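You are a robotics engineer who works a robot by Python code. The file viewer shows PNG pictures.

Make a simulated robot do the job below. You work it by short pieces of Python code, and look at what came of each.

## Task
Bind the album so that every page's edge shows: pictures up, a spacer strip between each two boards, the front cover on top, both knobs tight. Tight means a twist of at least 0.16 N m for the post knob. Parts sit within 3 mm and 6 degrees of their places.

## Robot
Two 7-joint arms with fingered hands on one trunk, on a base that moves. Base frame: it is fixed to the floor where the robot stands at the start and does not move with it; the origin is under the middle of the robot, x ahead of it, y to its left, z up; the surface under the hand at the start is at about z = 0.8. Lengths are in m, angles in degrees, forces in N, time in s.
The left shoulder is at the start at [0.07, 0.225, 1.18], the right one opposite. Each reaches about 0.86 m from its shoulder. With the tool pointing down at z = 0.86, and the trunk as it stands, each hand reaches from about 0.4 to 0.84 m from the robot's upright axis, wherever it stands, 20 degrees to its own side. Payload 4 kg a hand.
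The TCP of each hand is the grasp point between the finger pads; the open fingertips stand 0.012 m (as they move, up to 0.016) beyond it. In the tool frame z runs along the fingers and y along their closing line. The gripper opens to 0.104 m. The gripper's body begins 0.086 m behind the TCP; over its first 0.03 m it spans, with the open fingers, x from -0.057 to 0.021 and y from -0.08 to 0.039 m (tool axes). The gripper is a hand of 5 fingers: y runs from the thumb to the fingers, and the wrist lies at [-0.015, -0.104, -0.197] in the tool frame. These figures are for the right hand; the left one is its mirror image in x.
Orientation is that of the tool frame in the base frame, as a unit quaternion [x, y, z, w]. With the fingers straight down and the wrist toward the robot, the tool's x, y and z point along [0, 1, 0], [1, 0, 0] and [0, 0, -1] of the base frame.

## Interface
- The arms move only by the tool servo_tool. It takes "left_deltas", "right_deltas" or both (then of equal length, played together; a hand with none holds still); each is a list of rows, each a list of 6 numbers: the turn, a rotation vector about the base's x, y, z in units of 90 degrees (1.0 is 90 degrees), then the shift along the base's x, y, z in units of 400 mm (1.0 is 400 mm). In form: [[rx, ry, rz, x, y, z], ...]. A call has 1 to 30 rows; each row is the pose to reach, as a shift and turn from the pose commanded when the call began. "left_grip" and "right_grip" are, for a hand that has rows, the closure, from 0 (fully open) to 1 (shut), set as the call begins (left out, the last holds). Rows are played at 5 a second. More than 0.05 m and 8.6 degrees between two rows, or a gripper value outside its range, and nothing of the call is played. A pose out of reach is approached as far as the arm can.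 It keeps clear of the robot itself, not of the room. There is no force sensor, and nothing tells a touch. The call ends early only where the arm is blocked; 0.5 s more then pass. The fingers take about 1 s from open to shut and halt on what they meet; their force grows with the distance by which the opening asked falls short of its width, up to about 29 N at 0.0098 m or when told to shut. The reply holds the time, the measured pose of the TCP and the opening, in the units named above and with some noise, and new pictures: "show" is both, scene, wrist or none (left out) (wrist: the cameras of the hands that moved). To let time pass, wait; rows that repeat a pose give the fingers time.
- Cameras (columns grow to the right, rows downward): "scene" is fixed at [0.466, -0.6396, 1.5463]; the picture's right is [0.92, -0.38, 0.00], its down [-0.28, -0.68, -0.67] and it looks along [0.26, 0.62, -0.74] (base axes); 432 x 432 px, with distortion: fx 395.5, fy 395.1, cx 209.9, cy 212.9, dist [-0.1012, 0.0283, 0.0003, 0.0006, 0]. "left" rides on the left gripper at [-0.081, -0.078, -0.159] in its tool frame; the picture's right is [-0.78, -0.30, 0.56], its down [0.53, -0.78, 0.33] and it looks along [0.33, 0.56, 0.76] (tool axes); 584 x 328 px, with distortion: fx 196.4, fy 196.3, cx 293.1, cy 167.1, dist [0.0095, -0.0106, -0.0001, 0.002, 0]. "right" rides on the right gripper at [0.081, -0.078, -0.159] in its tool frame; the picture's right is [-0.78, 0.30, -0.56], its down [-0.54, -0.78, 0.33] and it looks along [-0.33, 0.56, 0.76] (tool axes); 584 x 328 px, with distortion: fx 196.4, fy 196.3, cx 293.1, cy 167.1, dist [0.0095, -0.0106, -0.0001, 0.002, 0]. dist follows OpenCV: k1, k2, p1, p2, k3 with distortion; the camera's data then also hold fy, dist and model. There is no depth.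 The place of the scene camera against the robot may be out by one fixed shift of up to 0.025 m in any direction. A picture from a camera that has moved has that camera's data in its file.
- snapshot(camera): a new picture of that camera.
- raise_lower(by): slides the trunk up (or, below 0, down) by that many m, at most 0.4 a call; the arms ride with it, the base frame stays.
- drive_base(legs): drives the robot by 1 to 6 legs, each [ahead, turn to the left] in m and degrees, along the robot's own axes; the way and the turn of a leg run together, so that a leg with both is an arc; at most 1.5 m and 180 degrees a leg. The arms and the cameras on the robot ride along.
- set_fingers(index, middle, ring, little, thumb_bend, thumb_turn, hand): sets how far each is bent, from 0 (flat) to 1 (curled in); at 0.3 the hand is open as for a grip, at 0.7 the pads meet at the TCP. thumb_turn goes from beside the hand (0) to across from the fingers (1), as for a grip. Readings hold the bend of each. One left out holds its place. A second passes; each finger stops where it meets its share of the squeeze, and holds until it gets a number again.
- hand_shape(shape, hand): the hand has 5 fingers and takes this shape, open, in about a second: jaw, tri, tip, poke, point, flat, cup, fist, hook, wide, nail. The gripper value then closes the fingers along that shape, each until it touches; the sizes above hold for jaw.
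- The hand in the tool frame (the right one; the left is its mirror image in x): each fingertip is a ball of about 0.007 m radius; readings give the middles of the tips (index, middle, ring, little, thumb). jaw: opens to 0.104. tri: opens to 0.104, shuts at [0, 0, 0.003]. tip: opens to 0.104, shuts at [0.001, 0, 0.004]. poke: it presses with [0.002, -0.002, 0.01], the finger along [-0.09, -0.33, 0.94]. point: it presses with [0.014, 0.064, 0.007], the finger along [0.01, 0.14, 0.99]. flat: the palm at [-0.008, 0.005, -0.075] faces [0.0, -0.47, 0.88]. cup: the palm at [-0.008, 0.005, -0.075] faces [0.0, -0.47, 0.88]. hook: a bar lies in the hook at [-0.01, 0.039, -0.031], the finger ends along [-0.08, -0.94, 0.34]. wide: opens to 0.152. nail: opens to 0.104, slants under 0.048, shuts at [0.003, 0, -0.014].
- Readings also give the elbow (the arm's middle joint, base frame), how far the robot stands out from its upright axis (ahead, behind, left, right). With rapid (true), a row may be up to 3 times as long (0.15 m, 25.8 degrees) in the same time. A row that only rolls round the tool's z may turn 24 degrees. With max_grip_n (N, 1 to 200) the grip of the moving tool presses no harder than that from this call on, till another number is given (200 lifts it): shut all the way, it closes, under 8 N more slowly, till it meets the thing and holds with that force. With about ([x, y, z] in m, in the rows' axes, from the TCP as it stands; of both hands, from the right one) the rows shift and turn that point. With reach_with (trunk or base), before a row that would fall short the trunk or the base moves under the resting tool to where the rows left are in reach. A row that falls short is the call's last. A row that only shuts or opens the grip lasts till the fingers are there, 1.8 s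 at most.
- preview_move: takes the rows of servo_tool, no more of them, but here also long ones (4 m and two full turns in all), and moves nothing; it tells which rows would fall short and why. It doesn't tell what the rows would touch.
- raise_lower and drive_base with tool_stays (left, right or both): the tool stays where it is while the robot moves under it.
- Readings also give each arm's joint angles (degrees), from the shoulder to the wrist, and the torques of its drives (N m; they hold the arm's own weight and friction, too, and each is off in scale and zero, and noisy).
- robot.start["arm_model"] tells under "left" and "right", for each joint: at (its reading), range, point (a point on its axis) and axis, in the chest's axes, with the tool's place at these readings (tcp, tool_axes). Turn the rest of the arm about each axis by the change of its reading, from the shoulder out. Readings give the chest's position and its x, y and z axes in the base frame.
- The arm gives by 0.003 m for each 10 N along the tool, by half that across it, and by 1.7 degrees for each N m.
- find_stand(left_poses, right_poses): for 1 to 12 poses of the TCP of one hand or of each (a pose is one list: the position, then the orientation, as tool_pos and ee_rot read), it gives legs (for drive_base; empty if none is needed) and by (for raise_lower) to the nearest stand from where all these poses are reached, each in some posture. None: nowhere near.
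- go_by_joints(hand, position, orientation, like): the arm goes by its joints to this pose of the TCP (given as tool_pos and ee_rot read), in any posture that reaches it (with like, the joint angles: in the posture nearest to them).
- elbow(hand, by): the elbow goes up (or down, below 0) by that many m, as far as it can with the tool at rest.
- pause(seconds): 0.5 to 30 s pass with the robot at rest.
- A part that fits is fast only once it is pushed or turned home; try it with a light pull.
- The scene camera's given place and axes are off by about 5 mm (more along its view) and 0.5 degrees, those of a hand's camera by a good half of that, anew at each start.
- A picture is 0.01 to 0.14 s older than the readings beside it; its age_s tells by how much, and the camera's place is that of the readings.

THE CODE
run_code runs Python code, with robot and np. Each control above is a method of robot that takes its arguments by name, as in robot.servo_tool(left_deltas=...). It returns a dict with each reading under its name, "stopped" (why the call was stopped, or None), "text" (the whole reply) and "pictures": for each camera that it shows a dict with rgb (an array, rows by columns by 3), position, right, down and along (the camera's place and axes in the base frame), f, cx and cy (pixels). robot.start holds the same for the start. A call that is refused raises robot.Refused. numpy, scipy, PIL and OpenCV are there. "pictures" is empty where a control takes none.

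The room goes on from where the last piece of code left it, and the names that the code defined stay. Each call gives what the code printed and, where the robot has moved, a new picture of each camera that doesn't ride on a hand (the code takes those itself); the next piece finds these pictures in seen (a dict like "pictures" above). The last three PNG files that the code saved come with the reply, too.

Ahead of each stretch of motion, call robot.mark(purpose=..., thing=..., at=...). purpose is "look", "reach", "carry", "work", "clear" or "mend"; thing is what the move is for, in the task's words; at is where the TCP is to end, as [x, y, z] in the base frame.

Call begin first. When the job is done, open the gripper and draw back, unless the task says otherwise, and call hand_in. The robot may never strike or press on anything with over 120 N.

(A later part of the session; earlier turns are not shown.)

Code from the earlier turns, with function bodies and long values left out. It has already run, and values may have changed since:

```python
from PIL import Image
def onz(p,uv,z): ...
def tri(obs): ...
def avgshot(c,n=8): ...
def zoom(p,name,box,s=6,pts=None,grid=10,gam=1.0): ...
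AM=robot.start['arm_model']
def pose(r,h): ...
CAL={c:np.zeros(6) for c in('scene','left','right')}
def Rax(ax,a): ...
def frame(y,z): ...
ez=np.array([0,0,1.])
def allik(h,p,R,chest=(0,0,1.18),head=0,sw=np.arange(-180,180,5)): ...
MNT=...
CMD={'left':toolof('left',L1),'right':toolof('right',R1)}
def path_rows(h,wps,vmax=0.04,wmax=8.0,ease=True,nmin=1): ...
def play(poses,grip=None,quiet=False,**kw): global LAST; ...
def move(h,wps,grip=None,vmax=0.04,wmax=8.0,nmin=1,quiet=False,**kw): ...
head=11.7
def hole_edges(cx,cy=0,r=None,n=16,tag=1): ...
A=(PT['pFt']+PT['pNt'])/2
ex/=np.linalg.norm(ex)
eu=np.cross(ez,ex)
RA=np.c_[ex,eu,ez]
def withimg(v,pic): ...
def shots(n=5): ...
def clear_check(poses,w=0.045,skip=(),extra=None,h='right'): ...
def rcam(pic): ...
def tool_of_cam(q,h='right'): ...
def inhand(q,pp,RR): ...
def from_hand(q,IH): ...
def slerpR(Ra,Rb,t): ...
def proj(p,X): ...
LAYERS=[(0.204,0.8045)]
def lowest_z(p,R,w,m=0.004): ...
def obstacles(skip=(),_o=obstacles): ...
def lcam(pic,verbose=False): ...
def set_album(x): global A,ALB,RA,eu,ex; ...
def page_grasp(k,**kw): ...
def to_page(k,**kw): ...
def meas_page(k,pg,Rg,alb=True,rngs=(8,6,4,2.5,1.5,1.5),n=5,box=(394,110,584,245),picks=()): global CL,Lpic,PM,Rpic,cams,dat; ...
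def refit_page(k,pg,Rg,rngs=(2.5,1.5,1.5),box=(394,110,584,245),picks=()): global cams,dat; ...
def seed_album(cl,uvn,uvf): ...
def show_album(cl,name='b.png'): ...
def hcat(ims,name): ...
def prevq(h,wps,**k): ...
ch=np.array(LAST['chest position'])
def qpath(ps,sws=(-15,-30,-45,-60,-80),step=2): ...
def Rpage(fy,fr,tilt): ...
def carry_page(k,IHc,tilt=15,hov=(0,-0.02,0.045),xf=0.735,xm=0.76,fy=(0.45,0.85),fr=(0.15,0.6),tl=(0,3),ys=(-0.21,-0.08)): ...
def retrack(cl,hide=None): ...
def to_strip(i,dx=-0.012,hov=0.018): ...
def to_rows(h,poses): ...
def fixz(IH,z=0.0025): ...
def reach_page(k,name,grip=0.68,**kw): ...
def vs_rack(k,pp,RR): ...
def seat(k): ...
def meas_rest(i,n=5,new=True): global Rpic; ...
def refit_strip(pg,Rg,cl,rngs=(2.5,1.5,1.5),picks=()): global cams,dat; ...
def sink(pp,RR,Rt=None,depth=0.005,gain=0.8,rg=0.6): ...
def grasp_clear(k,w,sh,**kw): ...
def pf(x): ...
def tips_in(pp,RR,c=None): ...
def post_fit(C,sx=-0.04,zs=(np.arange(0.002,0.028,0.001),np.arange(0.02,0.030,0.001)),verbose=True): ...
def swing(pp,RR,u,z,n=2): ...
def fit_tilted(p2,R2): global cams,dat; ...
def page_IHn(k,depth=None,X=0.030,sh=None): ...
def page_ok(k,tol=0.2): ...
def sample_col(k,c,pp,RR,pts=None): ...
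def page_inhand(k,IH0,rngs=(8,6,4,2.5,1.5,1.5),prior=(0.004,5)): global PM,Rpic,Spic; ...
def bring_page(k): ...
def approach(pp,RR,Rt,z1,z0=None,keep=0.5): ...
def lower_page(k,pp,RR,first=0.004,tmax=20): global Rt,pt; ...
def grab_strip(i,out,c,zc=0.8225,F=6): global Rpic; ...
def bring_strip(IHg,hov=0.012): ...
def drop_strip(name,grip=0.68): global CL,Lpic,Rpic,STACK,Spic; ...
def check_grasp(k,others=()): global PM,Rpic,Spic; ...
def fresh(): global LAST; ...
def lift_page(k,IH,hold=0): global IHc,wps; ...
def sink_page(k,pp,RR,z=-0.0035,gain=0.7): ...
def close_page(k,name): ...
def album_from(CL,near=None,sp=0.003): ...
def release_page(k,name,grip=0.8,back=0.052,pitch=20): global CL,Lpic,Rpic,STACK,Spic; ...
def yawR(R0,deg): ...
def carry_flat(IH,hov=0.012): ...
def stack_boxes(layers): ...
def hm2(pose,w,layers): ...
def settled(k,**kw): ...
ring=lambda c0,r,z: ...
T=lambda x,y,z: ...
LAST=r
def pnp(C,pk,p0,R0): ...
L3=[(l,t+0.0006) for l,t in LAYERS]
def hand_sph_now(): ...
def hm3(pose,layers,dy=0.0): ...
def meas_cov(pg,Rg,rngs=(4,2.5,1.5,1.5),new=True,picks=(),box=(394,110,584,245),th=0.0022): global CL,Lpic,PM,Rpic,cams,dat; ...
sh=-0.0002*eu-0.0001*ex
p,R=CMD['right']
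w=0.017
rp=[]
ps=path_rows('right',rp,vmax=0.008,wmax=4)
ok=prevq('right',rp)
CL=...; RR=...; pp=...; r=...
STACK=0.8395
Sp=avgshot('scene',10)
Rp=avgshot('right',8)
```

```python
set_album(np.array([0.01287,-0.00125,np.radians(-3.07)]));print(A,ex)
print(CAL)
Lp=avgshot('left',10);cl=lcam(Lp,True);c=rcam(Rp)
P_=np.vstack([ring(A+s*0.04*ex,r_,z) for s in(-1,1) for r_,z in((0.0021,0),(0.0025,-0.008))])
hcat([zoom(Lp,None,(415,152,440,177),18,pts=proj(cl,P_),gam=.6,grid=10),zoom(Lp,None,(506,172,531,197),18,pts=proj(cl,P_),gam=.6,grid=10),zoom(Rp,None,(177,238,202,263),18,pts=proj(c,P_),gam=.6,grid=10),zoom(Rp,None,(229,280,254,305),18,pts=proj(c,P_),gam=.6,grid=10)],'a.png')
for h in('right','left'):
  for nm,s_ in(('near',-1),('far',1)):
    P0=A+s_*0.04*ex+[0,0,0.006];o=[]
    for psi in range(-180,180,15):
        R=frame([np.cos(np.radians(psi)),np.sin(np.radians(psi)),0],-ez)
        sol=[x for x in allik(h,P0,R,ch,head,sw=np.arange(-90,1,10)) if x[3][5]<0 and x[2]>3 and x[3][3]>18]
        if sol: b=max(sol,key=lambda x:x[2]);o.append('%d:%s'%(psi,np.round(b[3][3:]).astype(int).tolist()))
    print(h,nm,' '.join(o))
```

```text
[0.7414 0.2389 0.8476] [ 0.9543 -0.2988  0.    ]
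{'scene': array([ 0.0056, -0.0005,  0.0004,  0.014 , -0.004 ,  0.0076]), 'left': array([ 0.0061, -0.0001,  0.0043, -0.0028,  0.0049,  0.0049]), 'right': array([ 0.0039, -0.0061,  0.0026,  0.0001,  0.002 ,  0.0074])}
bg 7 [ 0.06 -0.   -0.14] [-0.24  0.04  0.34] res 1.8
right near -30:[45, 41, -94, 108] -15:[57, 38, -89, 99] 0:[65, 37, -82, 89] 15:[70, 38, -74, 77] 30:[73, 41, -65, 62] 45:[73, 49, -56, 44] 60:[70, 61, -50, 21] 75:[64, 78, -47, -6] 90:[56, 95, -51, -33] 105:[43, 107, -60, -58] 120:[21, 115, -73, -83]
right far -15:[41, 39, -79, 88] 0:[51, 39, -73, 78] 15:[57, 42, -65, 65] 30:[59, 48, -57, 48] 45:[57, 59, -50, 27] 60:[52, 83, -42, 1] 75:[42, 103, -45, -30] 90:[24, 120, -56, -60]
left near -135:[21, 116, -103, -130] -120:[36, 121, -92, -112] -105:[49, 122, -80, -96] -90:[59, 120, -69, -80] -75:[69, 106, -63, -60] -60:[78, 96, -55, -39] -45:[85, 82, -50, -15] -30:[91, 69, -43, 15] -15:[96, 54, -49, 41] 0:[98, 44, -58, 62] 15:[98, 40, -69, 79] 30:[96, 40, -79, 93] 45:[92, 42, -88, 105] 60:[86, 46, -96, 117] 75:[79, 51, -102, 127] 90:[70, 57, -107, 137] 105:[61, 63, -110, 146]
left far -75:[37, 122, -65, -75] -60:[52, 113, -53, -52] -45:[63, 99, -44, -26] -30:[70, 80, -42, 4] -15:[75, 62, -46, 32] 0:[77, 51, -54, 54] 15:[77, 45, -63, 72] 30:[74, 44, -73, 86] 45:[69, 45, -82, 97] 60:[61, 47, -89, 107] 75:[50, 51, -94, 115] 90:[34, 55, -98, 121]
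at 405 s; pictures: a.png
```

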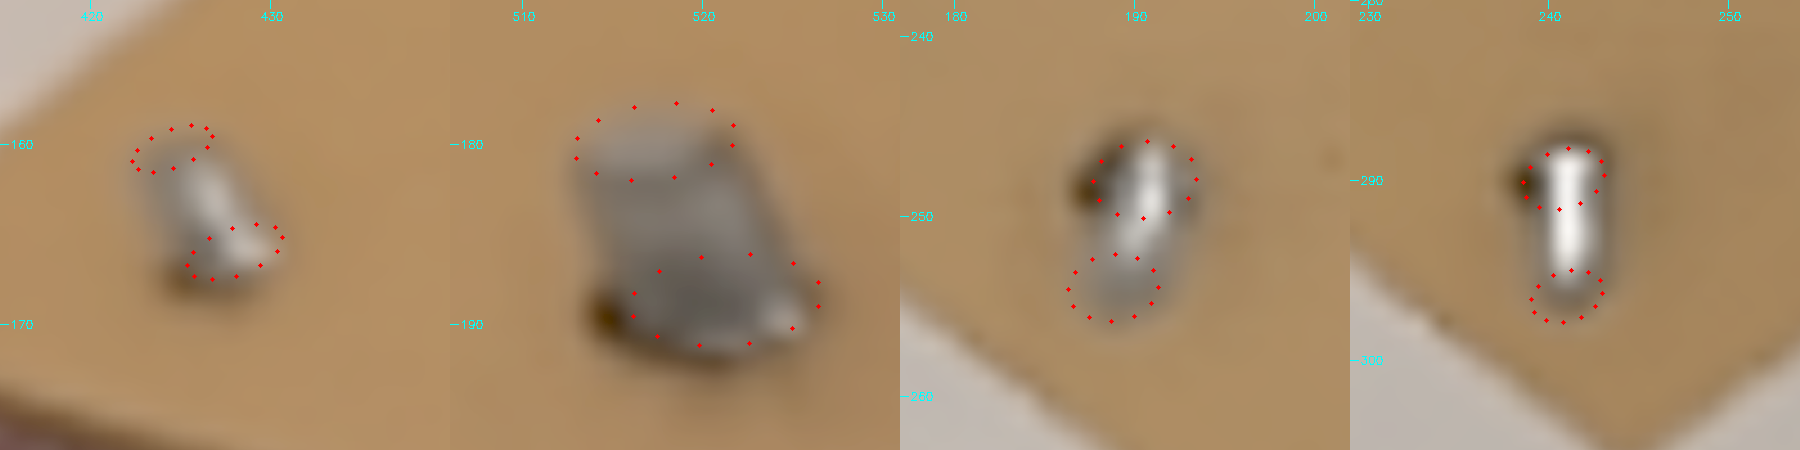

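```python
import inspect
S=avgshot('scene',10); L=avgshot('left',8); Rr=avgshot('right',8)
a=zoom(S,None,(0,0,432,432),2.2,grid=50)
Image.fromarray(a).save('s.png')
Image.fromarray(np.vstack([zoom(L,None,(0,0,584,328),2,grid=50),zoom(Rr,None,(0,0,584,328),2,grid=50)])).save('h.png')
Sc=withimg('S',S)
kA=np.array([0.499,-0.138,0.821]);kB=np.array([0.578,-0.140,0.821])
uv=proj(Sc,np.vstack([kA,kB]));print(uv)
c=uv.mean(0)
zoom(Sc,'k.png',(int(c[0]-50),int(c[1]-35),int(c[0]+50),int(c[1]+35)),12,pts=np.vstack([proj(Sc,ring(k*[1,1,0],0.013,0.821)) for k in (kA,kB)]))
print(LAST['text'])
```

```text
[[128.4109 275.2882]
 [163.3399 264.5717]]
t: 405.1
left_tool_pos: [0.8077, 0.3509, 0.9071]
left_ee_rot: [0.838, 0.426, 0.153, 0.304]
left_grip_width: 0.0212
left_shape: jaw
left_bend: [0.62, 0.62, 0.62, 0.62, 0.62, 1.0]
left_fingertips: [[-0.0057, 0.0169, 0.0043], [0.0116, 0.0168, 0.0039], [0.0268, 0.0185, 0.0005], [0.0421, 0.0204, -0.0118], [0.0007, -0.0185, 0.0033]]
left_joint angles: [46.9, 35.1, -40.3, 62.2, 118.4, -38.5, -72.0]
left_joint torques: [17.34, 4.44, 4.6, 4.08, 1.05, 0.67, 0.25]
left_elbow: [0.3417, 0.4676, 1.0036]
right_tool_pos: [0.7387, 0.1303, 0.8548]
right_ee_rot: [0.931, 0.016, -0.043, -0.363]
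right_grip_width: 0.0183
right_shape: jaw
right_bend: [0.63, 0.63, 0.63, 0.63, 0.63, 1.0]
right_fingertips: [[0.0063, 0.0163, 0.0035], [-0.0105, 0.0154, 0.0032], [-0.0276, 0.0159, 0.0009], [-0.0422, 0.0185, -0.012], [0.0008, -0.0169, 0.0035]]
right_joint angles: [59.9, 8.8, -54.4, 64.8, 56.4, -98.8, 142.0]
right_joint torques: [18.89, -1.55, 5.5, 3.49, 0.01, -0.16, -0.03]
right_elbow: [0.5512, -0.1665, 1.0265]
right joints allow a turn about the tool's z of: [50.0, -220.0]
trunk travel left (down, up): [-0.675, 0.265]
robot x, y, heading: [0.1455, 0.0186, 11.7]
stands out: [0.766, 0.27, 0.482, 0.34]
chest position: [0.1453, 0.0149, 1.1798]
chest axes: [[0.9792, 0.2029, -0.0002], [-0.2029, 0.9792, -0.0001], [0.0002, 0.0001, 1.0]]
at 405 s; pictures: s.png, h.png, k.png
```

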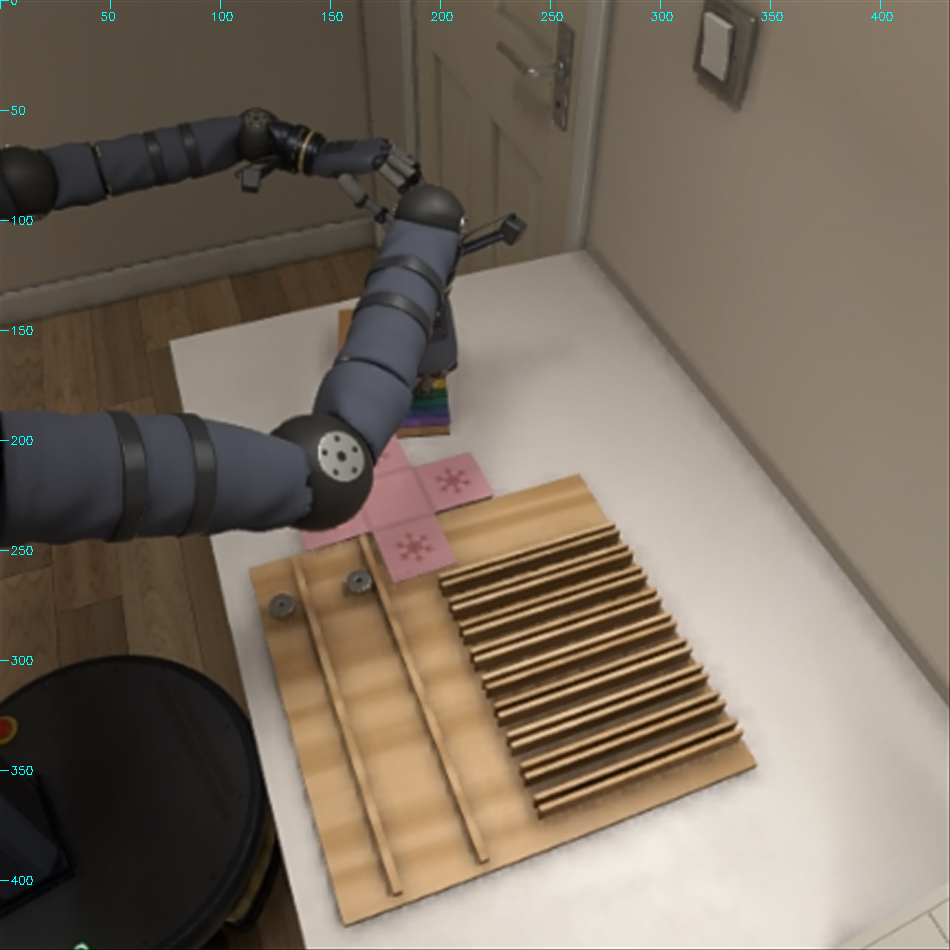

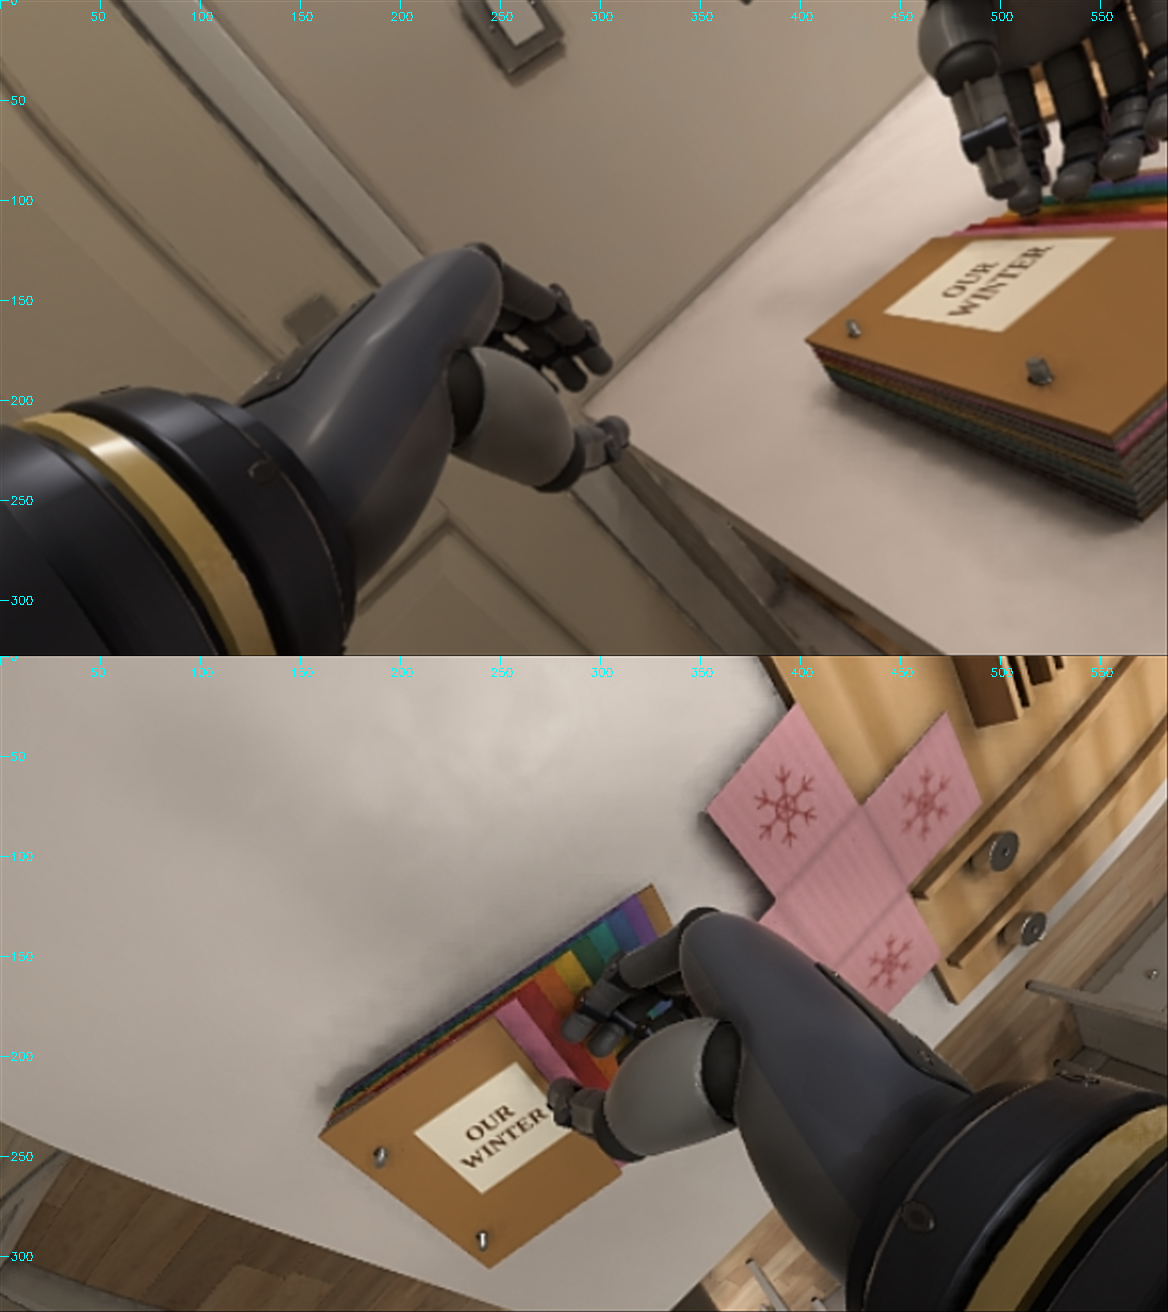

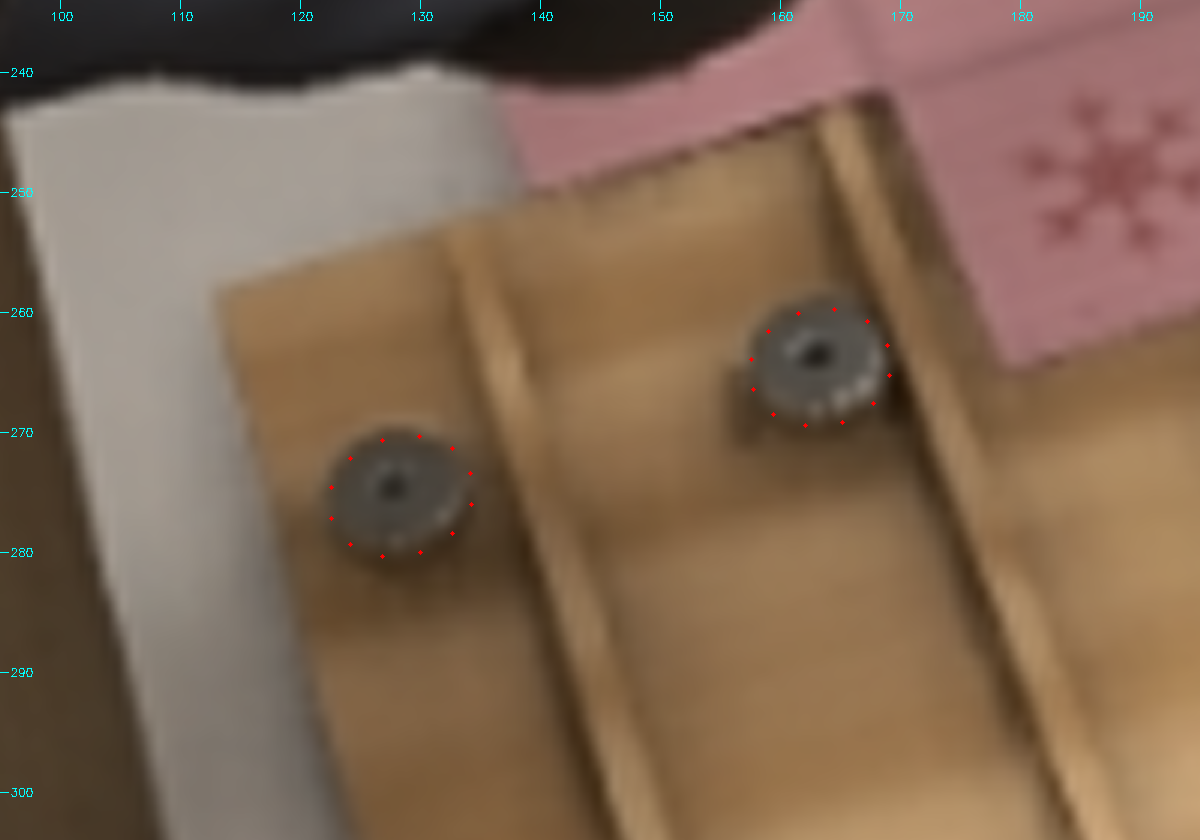

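```python
Rc_=rcam(Rr)
o=zoom(Rc_,'k.png',(475,75,545,155),14,pts=np.vstack([proj(Rc_,ring(k*[1,1,0],0.013,z)) for k in (kA,kB) for z in (0.821,0.8075)]),gam=0.8)
print(proj(Rc_,np.vstack([kA,kB])))
print(AM['right']['range'],AM['left']['range'])
```

```text
[[517.7226 134.2639]
 [503.956   95.2547]]
[[-66.0, 170.0], [-23.0, 147.0], [-147.0, 147.0], [2.0, 144.0], [-164.0, 164.0], [-115.0, 115.0], [-172.0, 172.0]] [[-66.0, 170.0], [-23.0, 147.0], [-147.0, 147.0], [2.0, 144.0], [-164.0, 164.0], [-115.0, 115.0], [-172.0, 172.0]]
at 405 s; pictures: k.png
```

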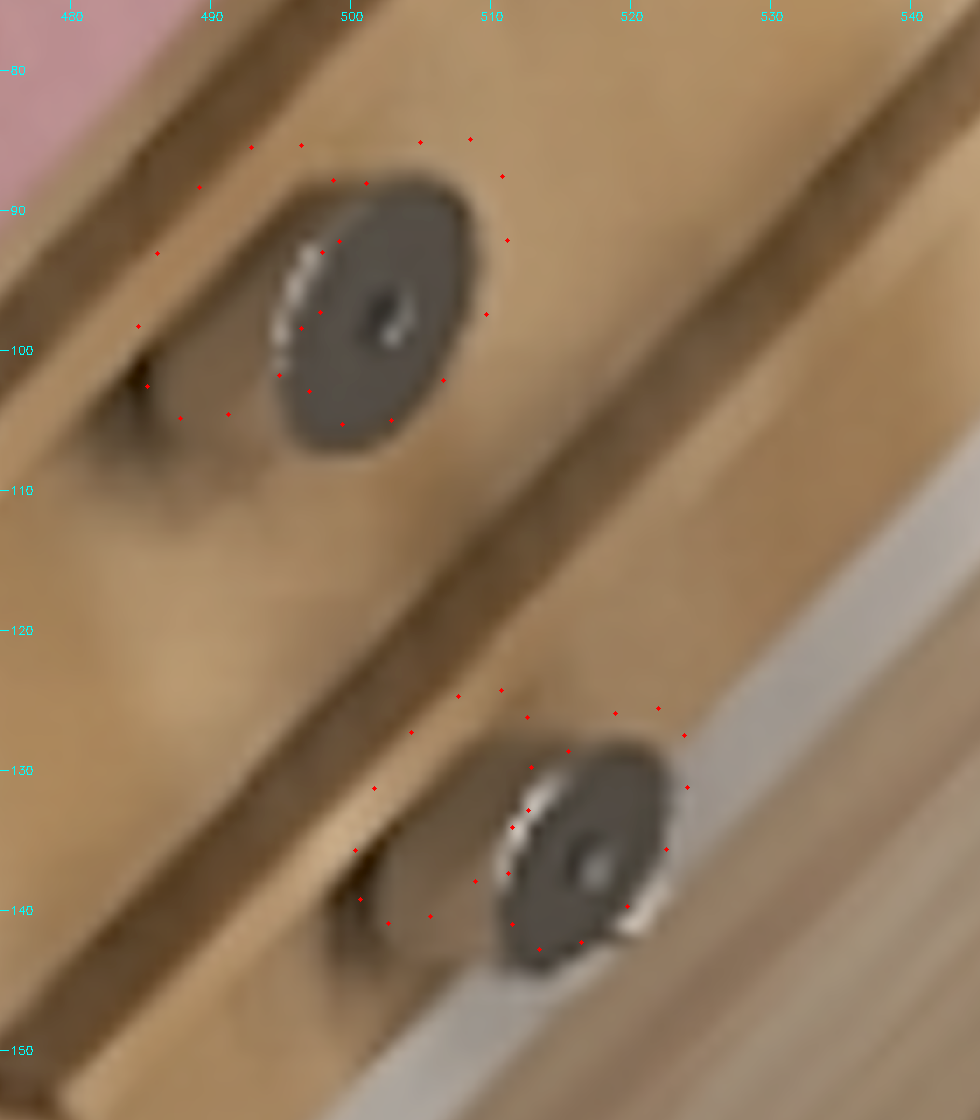

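```python
XB=tri([(Rc_,(502.1,97.5)),(Sc,(163.0,263.5))]);XA=tri([(Rc_,(516.7,136.4)),(Sc,(127.8,274.5))]);print(XA,XB)
print(onz(Rc_,[(502.1,97.5),(516.7,136.4)],0.821),onz(Sc,[(163.0,263.5),(127.8,274.5)],0.821))
kB=XB[0].copy();kA=XA[0].copy()
def Ryaw(psi): return frame([np.cos(np.radians(psi)),np.sin(np.radians(psi)),0],[0,0,-1.])
p,R=CMD['right'];Rm=frame([1,0,0.],[0,0.1,-1]);Rg=Ryaw(85)
hB=np.r_[kB[:2]+[-0.0025,0],0.862]
wps=[(p+[-0.005,-0.012,0.035],slerpR(R,Rm,0.12)),(np.array([0.66,-0.01,0.92]),Rm),(hB+[0.008,0.015,0.03],slerpR(Rm,Rg,0.88)),(hB,Rg)]
print(prevq('right',wps,vmax=0.045,wmax=8.3))
ps=path_rows('right',wps,vmax=0.045,wmax=8.3);print(len(ps));clear_check(ps,0.03);qpath(ps,step=4)
for psi in (60,70,80,90,100):
    o=[x for x in allik('right',np.r_[kB[:2],0.82],Ryaw(psi),ch,head) if x[3][5]<0]
    b=max(o,key=lambda x:x[2]);print(psi,b[0],round(b[2]),b[3].round())
    o=[x for x in allik('right',np.r_[kA[:2],0.82],Ryaw(psi),ch,head) if x[3][5]<0]
    b=max(o,key=lambda x:x[2]);print('  A',psi,b[0],round(b[2]),b[3].round())
print({k:v for k,v in obstacles().items() if 'rail' in k or 'card' in k})
```

```text
(array([ 0.498 , -0.1352,  0.8211]), [array([-0.07, -0.27]), array([-0.16, -0.1 ])]) (array([ 0.578 , -0.1366,  0.8209]), [array([-0.04, -0.25]), array([-0.14, -0.06])])
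[[ 0.5778 -0.1364  0.821 ]
 [ 0.4973 -0.1353  0.821 ]] [[ 0.5782 -0.137   0.821 ]
 [ 0.4983 -0.1355  0.821 ]]
(True, 23, 'every row is in reach')
23
clear {'strips': (0.027, 22), 'card2': (0.039, 22), 'layer0': (0.039, 0), 'layer1': (0.035, 0), 'layer2': (0.031, 0), 'layer3': (0.027, 0), 'layer4': (0.023, 0), 'layer5': (0.019, 0), 'layer6': (0.015, 0), 'layer7': (0.015, 0), 'layer8': (0.021, 0), 'layer9': (0.031, 0)}
1 -15: [49, -5, -24, 67, 22, -113, 123] | -30: [53, 2, -37, 67, 37, -109, 131] | -45: [59, 8, -50, 67, 51, -103, 138] | -60: [65, 12, -64, 67, 64, -96, 142] | -80: [76, 15, -83, 67, 81, -85, 146]
5 -45: [54, 14, -48, 88, 39, -111, 114] | -60: [63, 20, -62, 88, 51, -104, 122] | -80: [77, 24, -82, 88, 66, -91, 129]
9 -45: [46, 22, -46, 109, 26, -111, 86] | -60: [57, 29, -60, 109, 38, -104, 97] | -80: [74, 34, -82, 109, 51, -92, 109]
13 -15: [21, 9, -18, 126, 5, -107, 28] | -30: [26, 21, -27, 126, 15, -104, 42] | -45: [34, 32, -38, 126, 24, -100, 55] | -60: [45, 41, -53, 126, 31, -93, 67] | -80: [68, 49, -79, 126, 39, -83, 82]
17 -15: [13, 14, -2, 130, 33, -103, -5] | -30: [14, 28, -9, 130, 40, -95, 6] | -45: [18, 40, -19, 130, 46, -85, 16] | -60: [26, 52, -32, 130, 50, -75, 26] | -80: [51, 65, -63, 130, 52, -60, 38]
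21 -15: [10, 17, 10, 126, 56, -112, -38] | -30: [8, 30, 3, 126, 64, -100, -31] | -45: [9, 43, -4, 126, 70, -87, -26] | -60: [12, 55, -14, 126, 76, -74, -22] | -80: [29, 71, -40, 126, 83, -56, -18]
23 -15: [8, 16, 13, 121, 59, -115, -53] | -30: [5, 29, 6, 121, 68, -103, -47] | -45: [5, 42, -2, 121, 75, -90, -43] | -60: [7, 54, -12, 121, 81, -77, -40] | -80: [22, 70, -35, 121, 89, -59, -38]
60 -110 18 [  92.   75. -127.  126.   56.  -26.   17.]
  A 60 -160 5 [-58. 141.  -4. 139. -40. -34. 131.]
70 -105 21 [  77.   76. -109.  123.   77.  -29.  -13.]
  A 70 -155 8 [-56. 137.  -3. 136. -47. -23. 128.]
80 -105 25 [  78.   75. -109.  119.   93.  -32.  -34.]
  A 80 -110 11 [  90.   80. -129.  133.   72.  -27.  -17.]
90 -105 28 [  79.   72. -109.  116.  105.  -37.  -52.]
  A 90 -110 14 [  91.   78. -128.  130.   89.  -29.  -38.]
100 -105 32 [  81.   70. -109.  112.  112.  -42.  -65.]
  A 100 -110 17 [  92.   76. -127.  127.  100.  -34.  -55.]
{'card1': (array([ 0.646 , -0.041 ,  0.8135]), array([[ 0.9992,  0.0395,  0.    ],
       [-0.0395,  0.9992,  0.    ],
       [ 0.    , -0.    ,  1.    ]]), array([0.107, 0.036, 0.001])), 'card2': (array([ 0.646 , -0.041 ,  0.8135]), array([[ 0.9992,  0.0395,  0.    ],
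       [-0.0395,  0.9992,  0.    ],
       [ 0.    , -0.    ,  1.    ]]), array([0.036, 0.107, 0.001]))}
at 405 s; pictures: scene
```

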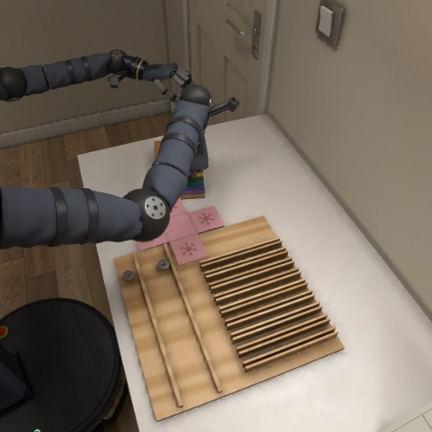

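```python
Rg=Ryaw(90)
hB=np.r_[kB[:2]+[-0.0025,0],0.856]
wps=[(p+[-0.005,-0.012,0.035],slerpR(R,Rm,0.12)),(np.array([0.66,-0.01,0.92]),Rm),(hB+[0.008,0.015,0.03],slerpR(Rm,Rg,0.88)),(hB,Rg)]
print(prevq('right',wps,vmax=0.045,wmax=8.3))
robot.mark(purpose='reach',thing='first knob',at=[float(x) for x in np.r_[hB[:2],0.820]])
r=move('right',wps,grip=0.45,vmax=0.045,wmax=8.3)
r=robot.hand_shape(shape='tri',hand='right');LAST=r
print(r['right_fingertips'],r['right_bend'],r['right_grip_width'])
Rr=avgshot('right',8);Rc_=rcam(Rr);S=avgshot('scene',6);Sc=withimg('S',S)
zoom(Rc_,'r.png',(0,0,584,328),3,grid=50,pts=np.vstack([proj(Rc_,ring(k*[1,1,0],0.013,z)) for k in (kA,kB) for z in (0.821,0.8075)]))
uv=proj(Rc_,kB)[0].astype(int)
zoom(Rc_,'k.png',(uv[0]-40,uv[1]-35,uv[0]+40,uv[1]+35),14,pts=np.vstack([proj(Rc_,ring(k*[1,1,0],0.013,z)) for k in (kA,kB) for z in (0.821,0.8075)]),gam=0.8);
```

```text
(True, 24, 'every row is in reach')
t 410.3 stopped=None
 right p=[ 0.5744 -0.1352  0.8577] dp=[-1.1  1.4  1.7] dR=[ 0.34  0.23 -0.23] w=0.0566 q=[63.1, 75.6, -84.4, 119.4, 100.8, -46.2, -46.4] elbow=[0.4089, -0.4813, 1.1352]
[[0.0084, 0.0575, 0.0037], [-0.009, 0.0575, 0.0035], [-0.0246, -0.0081, -0.0513], [-0.0366, -0.008, -0.0572], [0.0, -0.0589, 0.0022]] [0.31, 0.31, 0.92, 0.93, 0.33, 0.98] 0.0968
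at 414 s; pictures: scene, r.png, k.png
```

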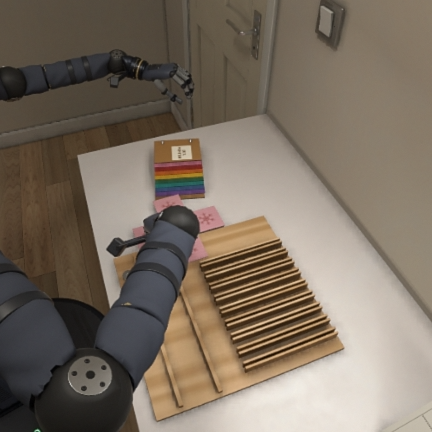

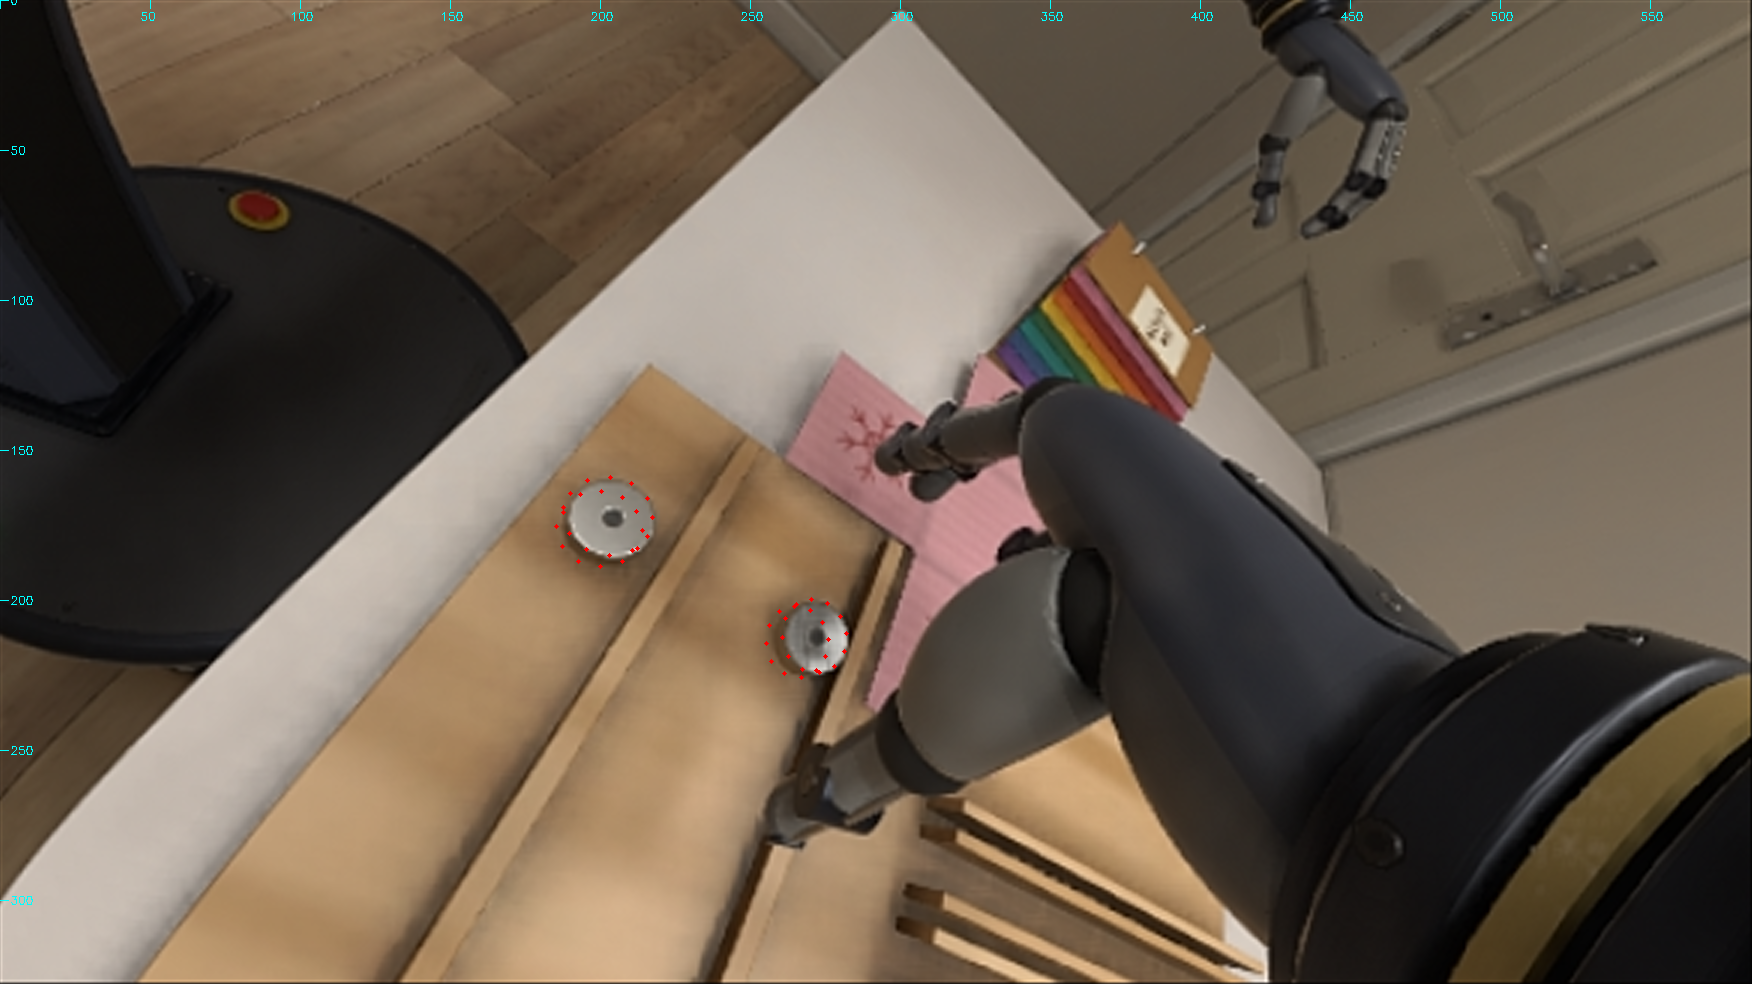

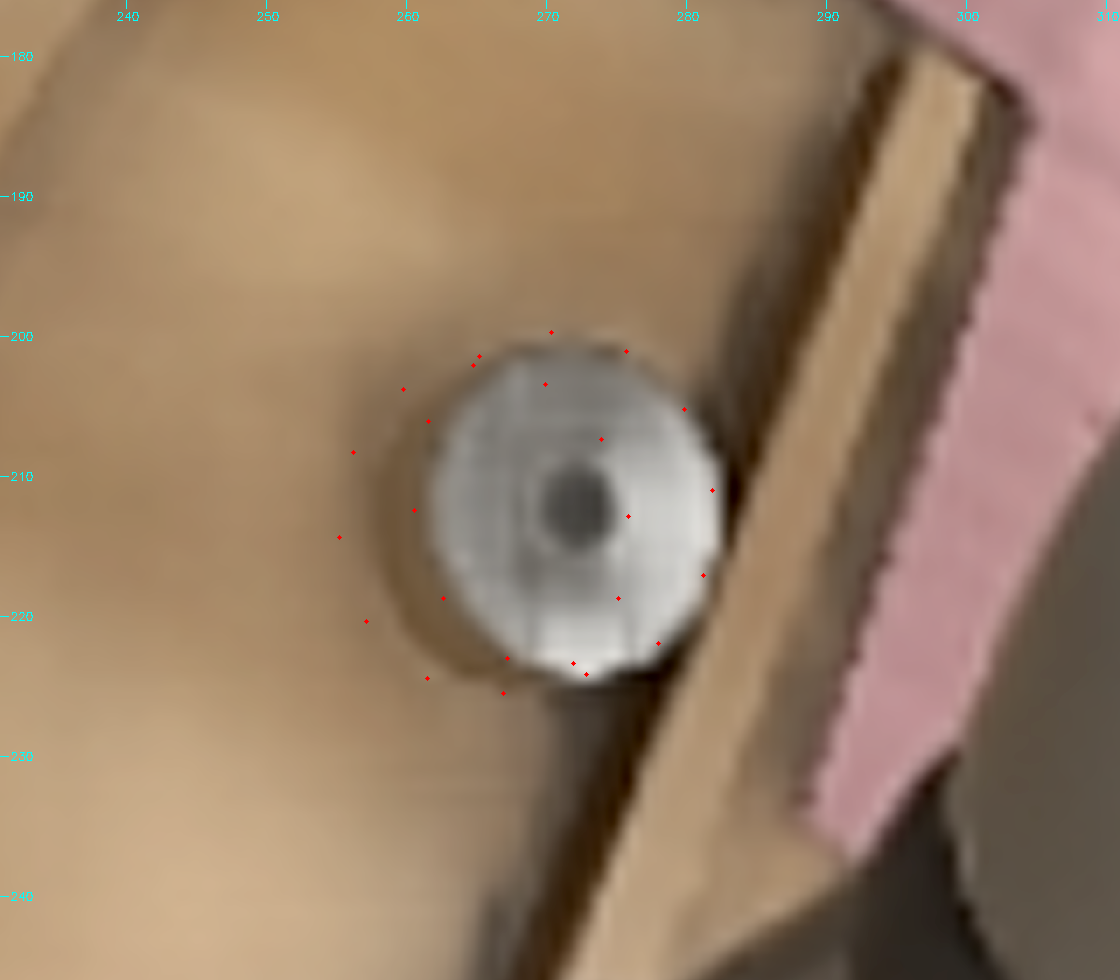

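```python
RB1=Rc_
print(onz(Rc_,[(272.2,212.2)],0.821),onz(Rc_,[(283.8,212),(288,200),(278.5,226),(289.8,212)],0.818))
uv=proj(Rc_,kA)[0].astype(int)
zoom(Rc_,'k.png',(uv[0]-30,uv[1]-28,uv[0]+30,uv[1]+28),16,pts=np.vstack([proj(Rc_,ring(k*[1,1,0],0.013,z)) for k in (kA,kB) for z in (0.821,)]),gam=0.8);
print(tool_of_cam(Rc_)[0],pose(LAST,'right')[0],CMD['right'][0])
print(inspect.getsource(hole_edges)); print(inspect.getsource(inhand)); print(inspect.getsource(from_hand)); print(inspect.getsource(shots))
```

```text
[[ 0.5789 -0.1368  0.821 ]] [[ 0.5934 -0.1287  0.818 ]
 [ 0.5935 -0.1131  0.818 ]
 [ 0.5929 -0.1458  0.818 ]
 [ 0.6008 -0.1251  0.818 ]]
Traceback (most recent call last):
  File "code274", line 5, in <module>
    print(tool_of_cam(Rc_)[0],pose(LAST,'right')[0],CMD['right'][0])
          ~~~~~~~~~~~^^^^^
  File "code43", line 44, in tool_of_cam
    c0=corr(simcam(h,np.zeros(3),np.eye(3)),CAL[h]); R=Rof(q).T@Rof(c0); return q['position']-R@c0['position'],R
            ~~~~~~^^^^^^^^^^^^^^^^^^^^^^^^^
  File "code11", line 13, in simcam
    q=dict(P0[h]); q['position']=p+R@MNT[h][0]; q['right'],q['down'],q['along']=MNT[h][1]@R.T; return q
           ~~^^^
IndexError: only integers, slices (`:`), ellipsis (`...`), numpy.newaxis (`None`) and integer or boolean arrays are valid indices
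at 414 s; pictures: k.png
```

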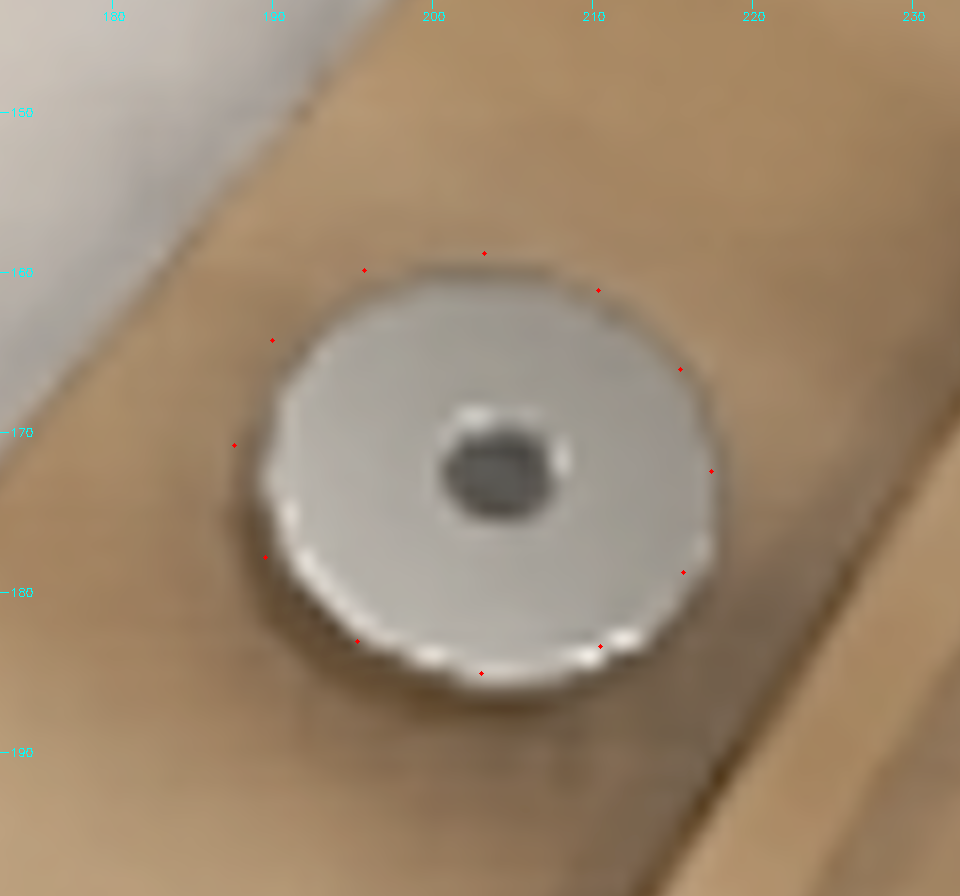

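```python
def simcam(h,p,R):
    q=dict(PST[h]); q['position']=p+R@MNT[h][0]; q['right'],q['down'],q['along']=MNT[h][1]@R.T; return q
PST={'right':{k:v for k,v in Rr.items()},'left':{k:v for k,v in L.items()}}
print(tool_of_cam(Rc_)[0],pose(LAST,'right')[0],CMD['right'][0])
kB=np.array([0.5787,-0.1367,0.821]); kA=onz(Rc_,[(204.1,172.6)],0.821)[0]; print(kA)
Rg=Ryaw(100); g=np.r_[kB[:2],0.8205]+[0.0002,0,0]-Rg[:,1]*0.0008-np.array([0,0.0008,0.001])
wps=[(g+[0,0,0.016],Rg),(g,Rg)]
print(prevq('right',wps,vmax=0.008,wmax=4))
r=move('right',wps,grip=0.62,vmax=0.008,wmax=4)
print(r['right_fingertips'],r['right_joint torques'])
Rr=avgshot('right',8);Rc_=rcam(Rr)
tp,tR=tool_of_cam(Rc_);print(tp)
tips=tp+np.array(r['right_fingertips'])@tR.T
uv=proj(Rc_,kB)[0].astype(int)
zoom(Rc_,'k.png',(uv[0]-50,uv[1]-50,uv[0]+50,uv[1]+55),10,pts=np.vstack([proj(Rc_,ring(kB*[1,1,0],0.013,0.821)),proj(Rc_,tips)]),gam=0.8);print(tips)
```

```text
[ 0.5759 -0.1343  0.8574] [ 0.5743 -0.1348  0.8581] [ 0.5755 -0.1366  0.856 ]
[ 0.4992 -0.1356  0.821 ]
(True, 6, 'every row is in reach')
t 417.7 stopped=None
 right p=[ 0.5801 -0.1379  0.8202] dp=[1.1 0.4 0.7] dR=[ 0.26 -0.32 -0.13] w=0.0377 q=[59.5, 71.0, -84.8, 112.0, 105.4, -49.0, -62.3] elbow=[0.4284, -0.467, 1.1189]
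[[0.0091, 0.026, 0.0044], [-0.009, 0.0247, 0.0035], [-0.026, -0.0067, -0.0564], [-0.0361, -0.0077, -0.0613], [0.0, -0.026, 0.0026]] [9.8, 5.96, 6.76, 1.64, 0.31, 0.18, 0.01]
[ 0.5797 -0.1376  0.8192]
[[ 0.5663 -0.1135  0.8147]
 [ 0.5843 -0.1117  0.8157]
 [ 0.6061 -0.1399  0.8757]
 [ 0.6162 -0.1391  0.8807]
 [ 0.5841 -0.1632  0.8165]]
at 418 s; pictures: scene, k.png
```

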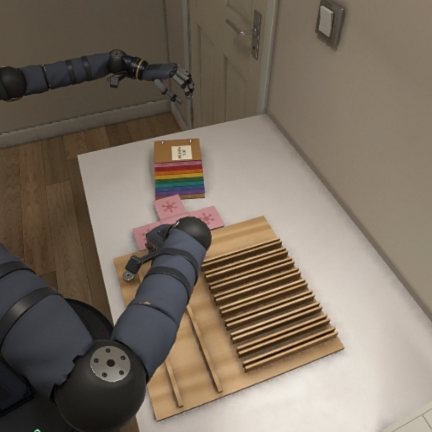

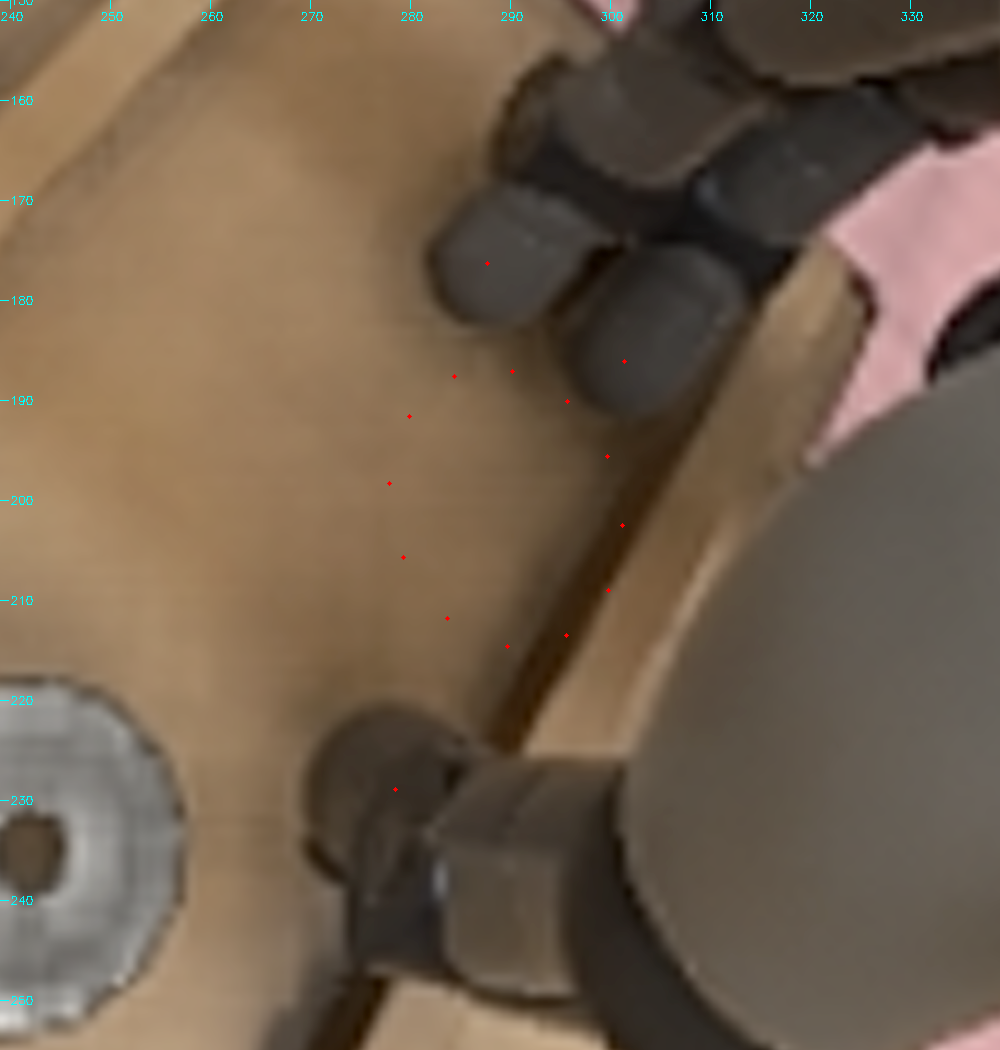

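```python
Rr=avgshot('right',8);Rc_=rcam(Rr);S=avgshot('scene',8);Sc=withimg('S',S)
zoom(Rc_,'r.png',(0,0,584,328),3,grid=50,pts=np.vstack([proj(Rc_,ring(k*[1,1,0],0.013,z)) for k in (kA,kB) for z in (0.821,)]))
zoom(Sc,'s.png',(90,200,230,330),8,grid=10,pts=np.vstack([proj(Sc,ring(k*[1,1,0],0.013,z)) for k in (kA,kB) for z in (0.821,)]),gam=0.8)
print(LAST['text'])
```

```text
t: 417.7
left_tool_pos: [0.8075, 0.3511, 0.9074]
left_ee_rot: [0.838, 0.426, 0.154, 0.303]
left_grip_width: 0.0212
left_shape: jaw
left_bend: [0.62, 0.62, 0.62, 0.62, 0.62, 1.0]
left_fingertips: [[-0.0057, 0.0169, 0.0043], [0.0116, 0.0168, 0.0039], [0.0268, 0.0185, 0.0005], [0.0421, 0.0204, -0.0118], [0.0007, -0.0185, 0.0033]]
left_joint angles: [46.9, 35.1, -40.2, 62.1, 118.5, -38.5, -72.2]
left_joint torques: [16.76, 3.51, 4.77, 3.93, 1.06, 0.62, 0.22]
left_elbow: [0.3388, 0.4696, 1.0041]
right_tool_pos: [0.5801, -0.1379, 0.8202]
right_ee_rot: [-0.086, 0.996, 0.002, 0.003]
right_grip_width: 0.0377
right_shape: tri
right_bend: [0.55, 0.56, 0.95, 0.96, 0.56, 1.0]
right_fingertips: [[0.0091, 0.026, 0.0044], [-0.009, 0.0247, 0.0035], [-0.026, -0.0067, -0.0564], [-0.0361, -0.0077, -0.0613], [0.0, -0.026, 0.0026]]
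right_joint angles: [59.5, 71.0, -84.8, 112.0, 105.4, -49.0, -62.3]
right_joint torques: [9.8, 5.96, 6.76, 1.64, 0.31, 0.18, 0.01]
right_elbow: [0.4284, -0.467, 1.1189]
right joints allow a turn about the tool's z of: [180.0, -160.0]
trunk travel left (down, up): [-0.675, 0.265]
robot x, y, heading: [0.1455, 0.0186, 11.7]
stands out: [0.766, 0.27, 0.482, 0.6]
chest position: [0.1455, 0.0156, 1.1819]
chest axes: [[0.9792, 0.2028, 0.0], [-0.2028, 0.9792, -0.0001], [0.0, 0.0001, 1.0]]
at 418 s; pictures: r.png, s.png
```

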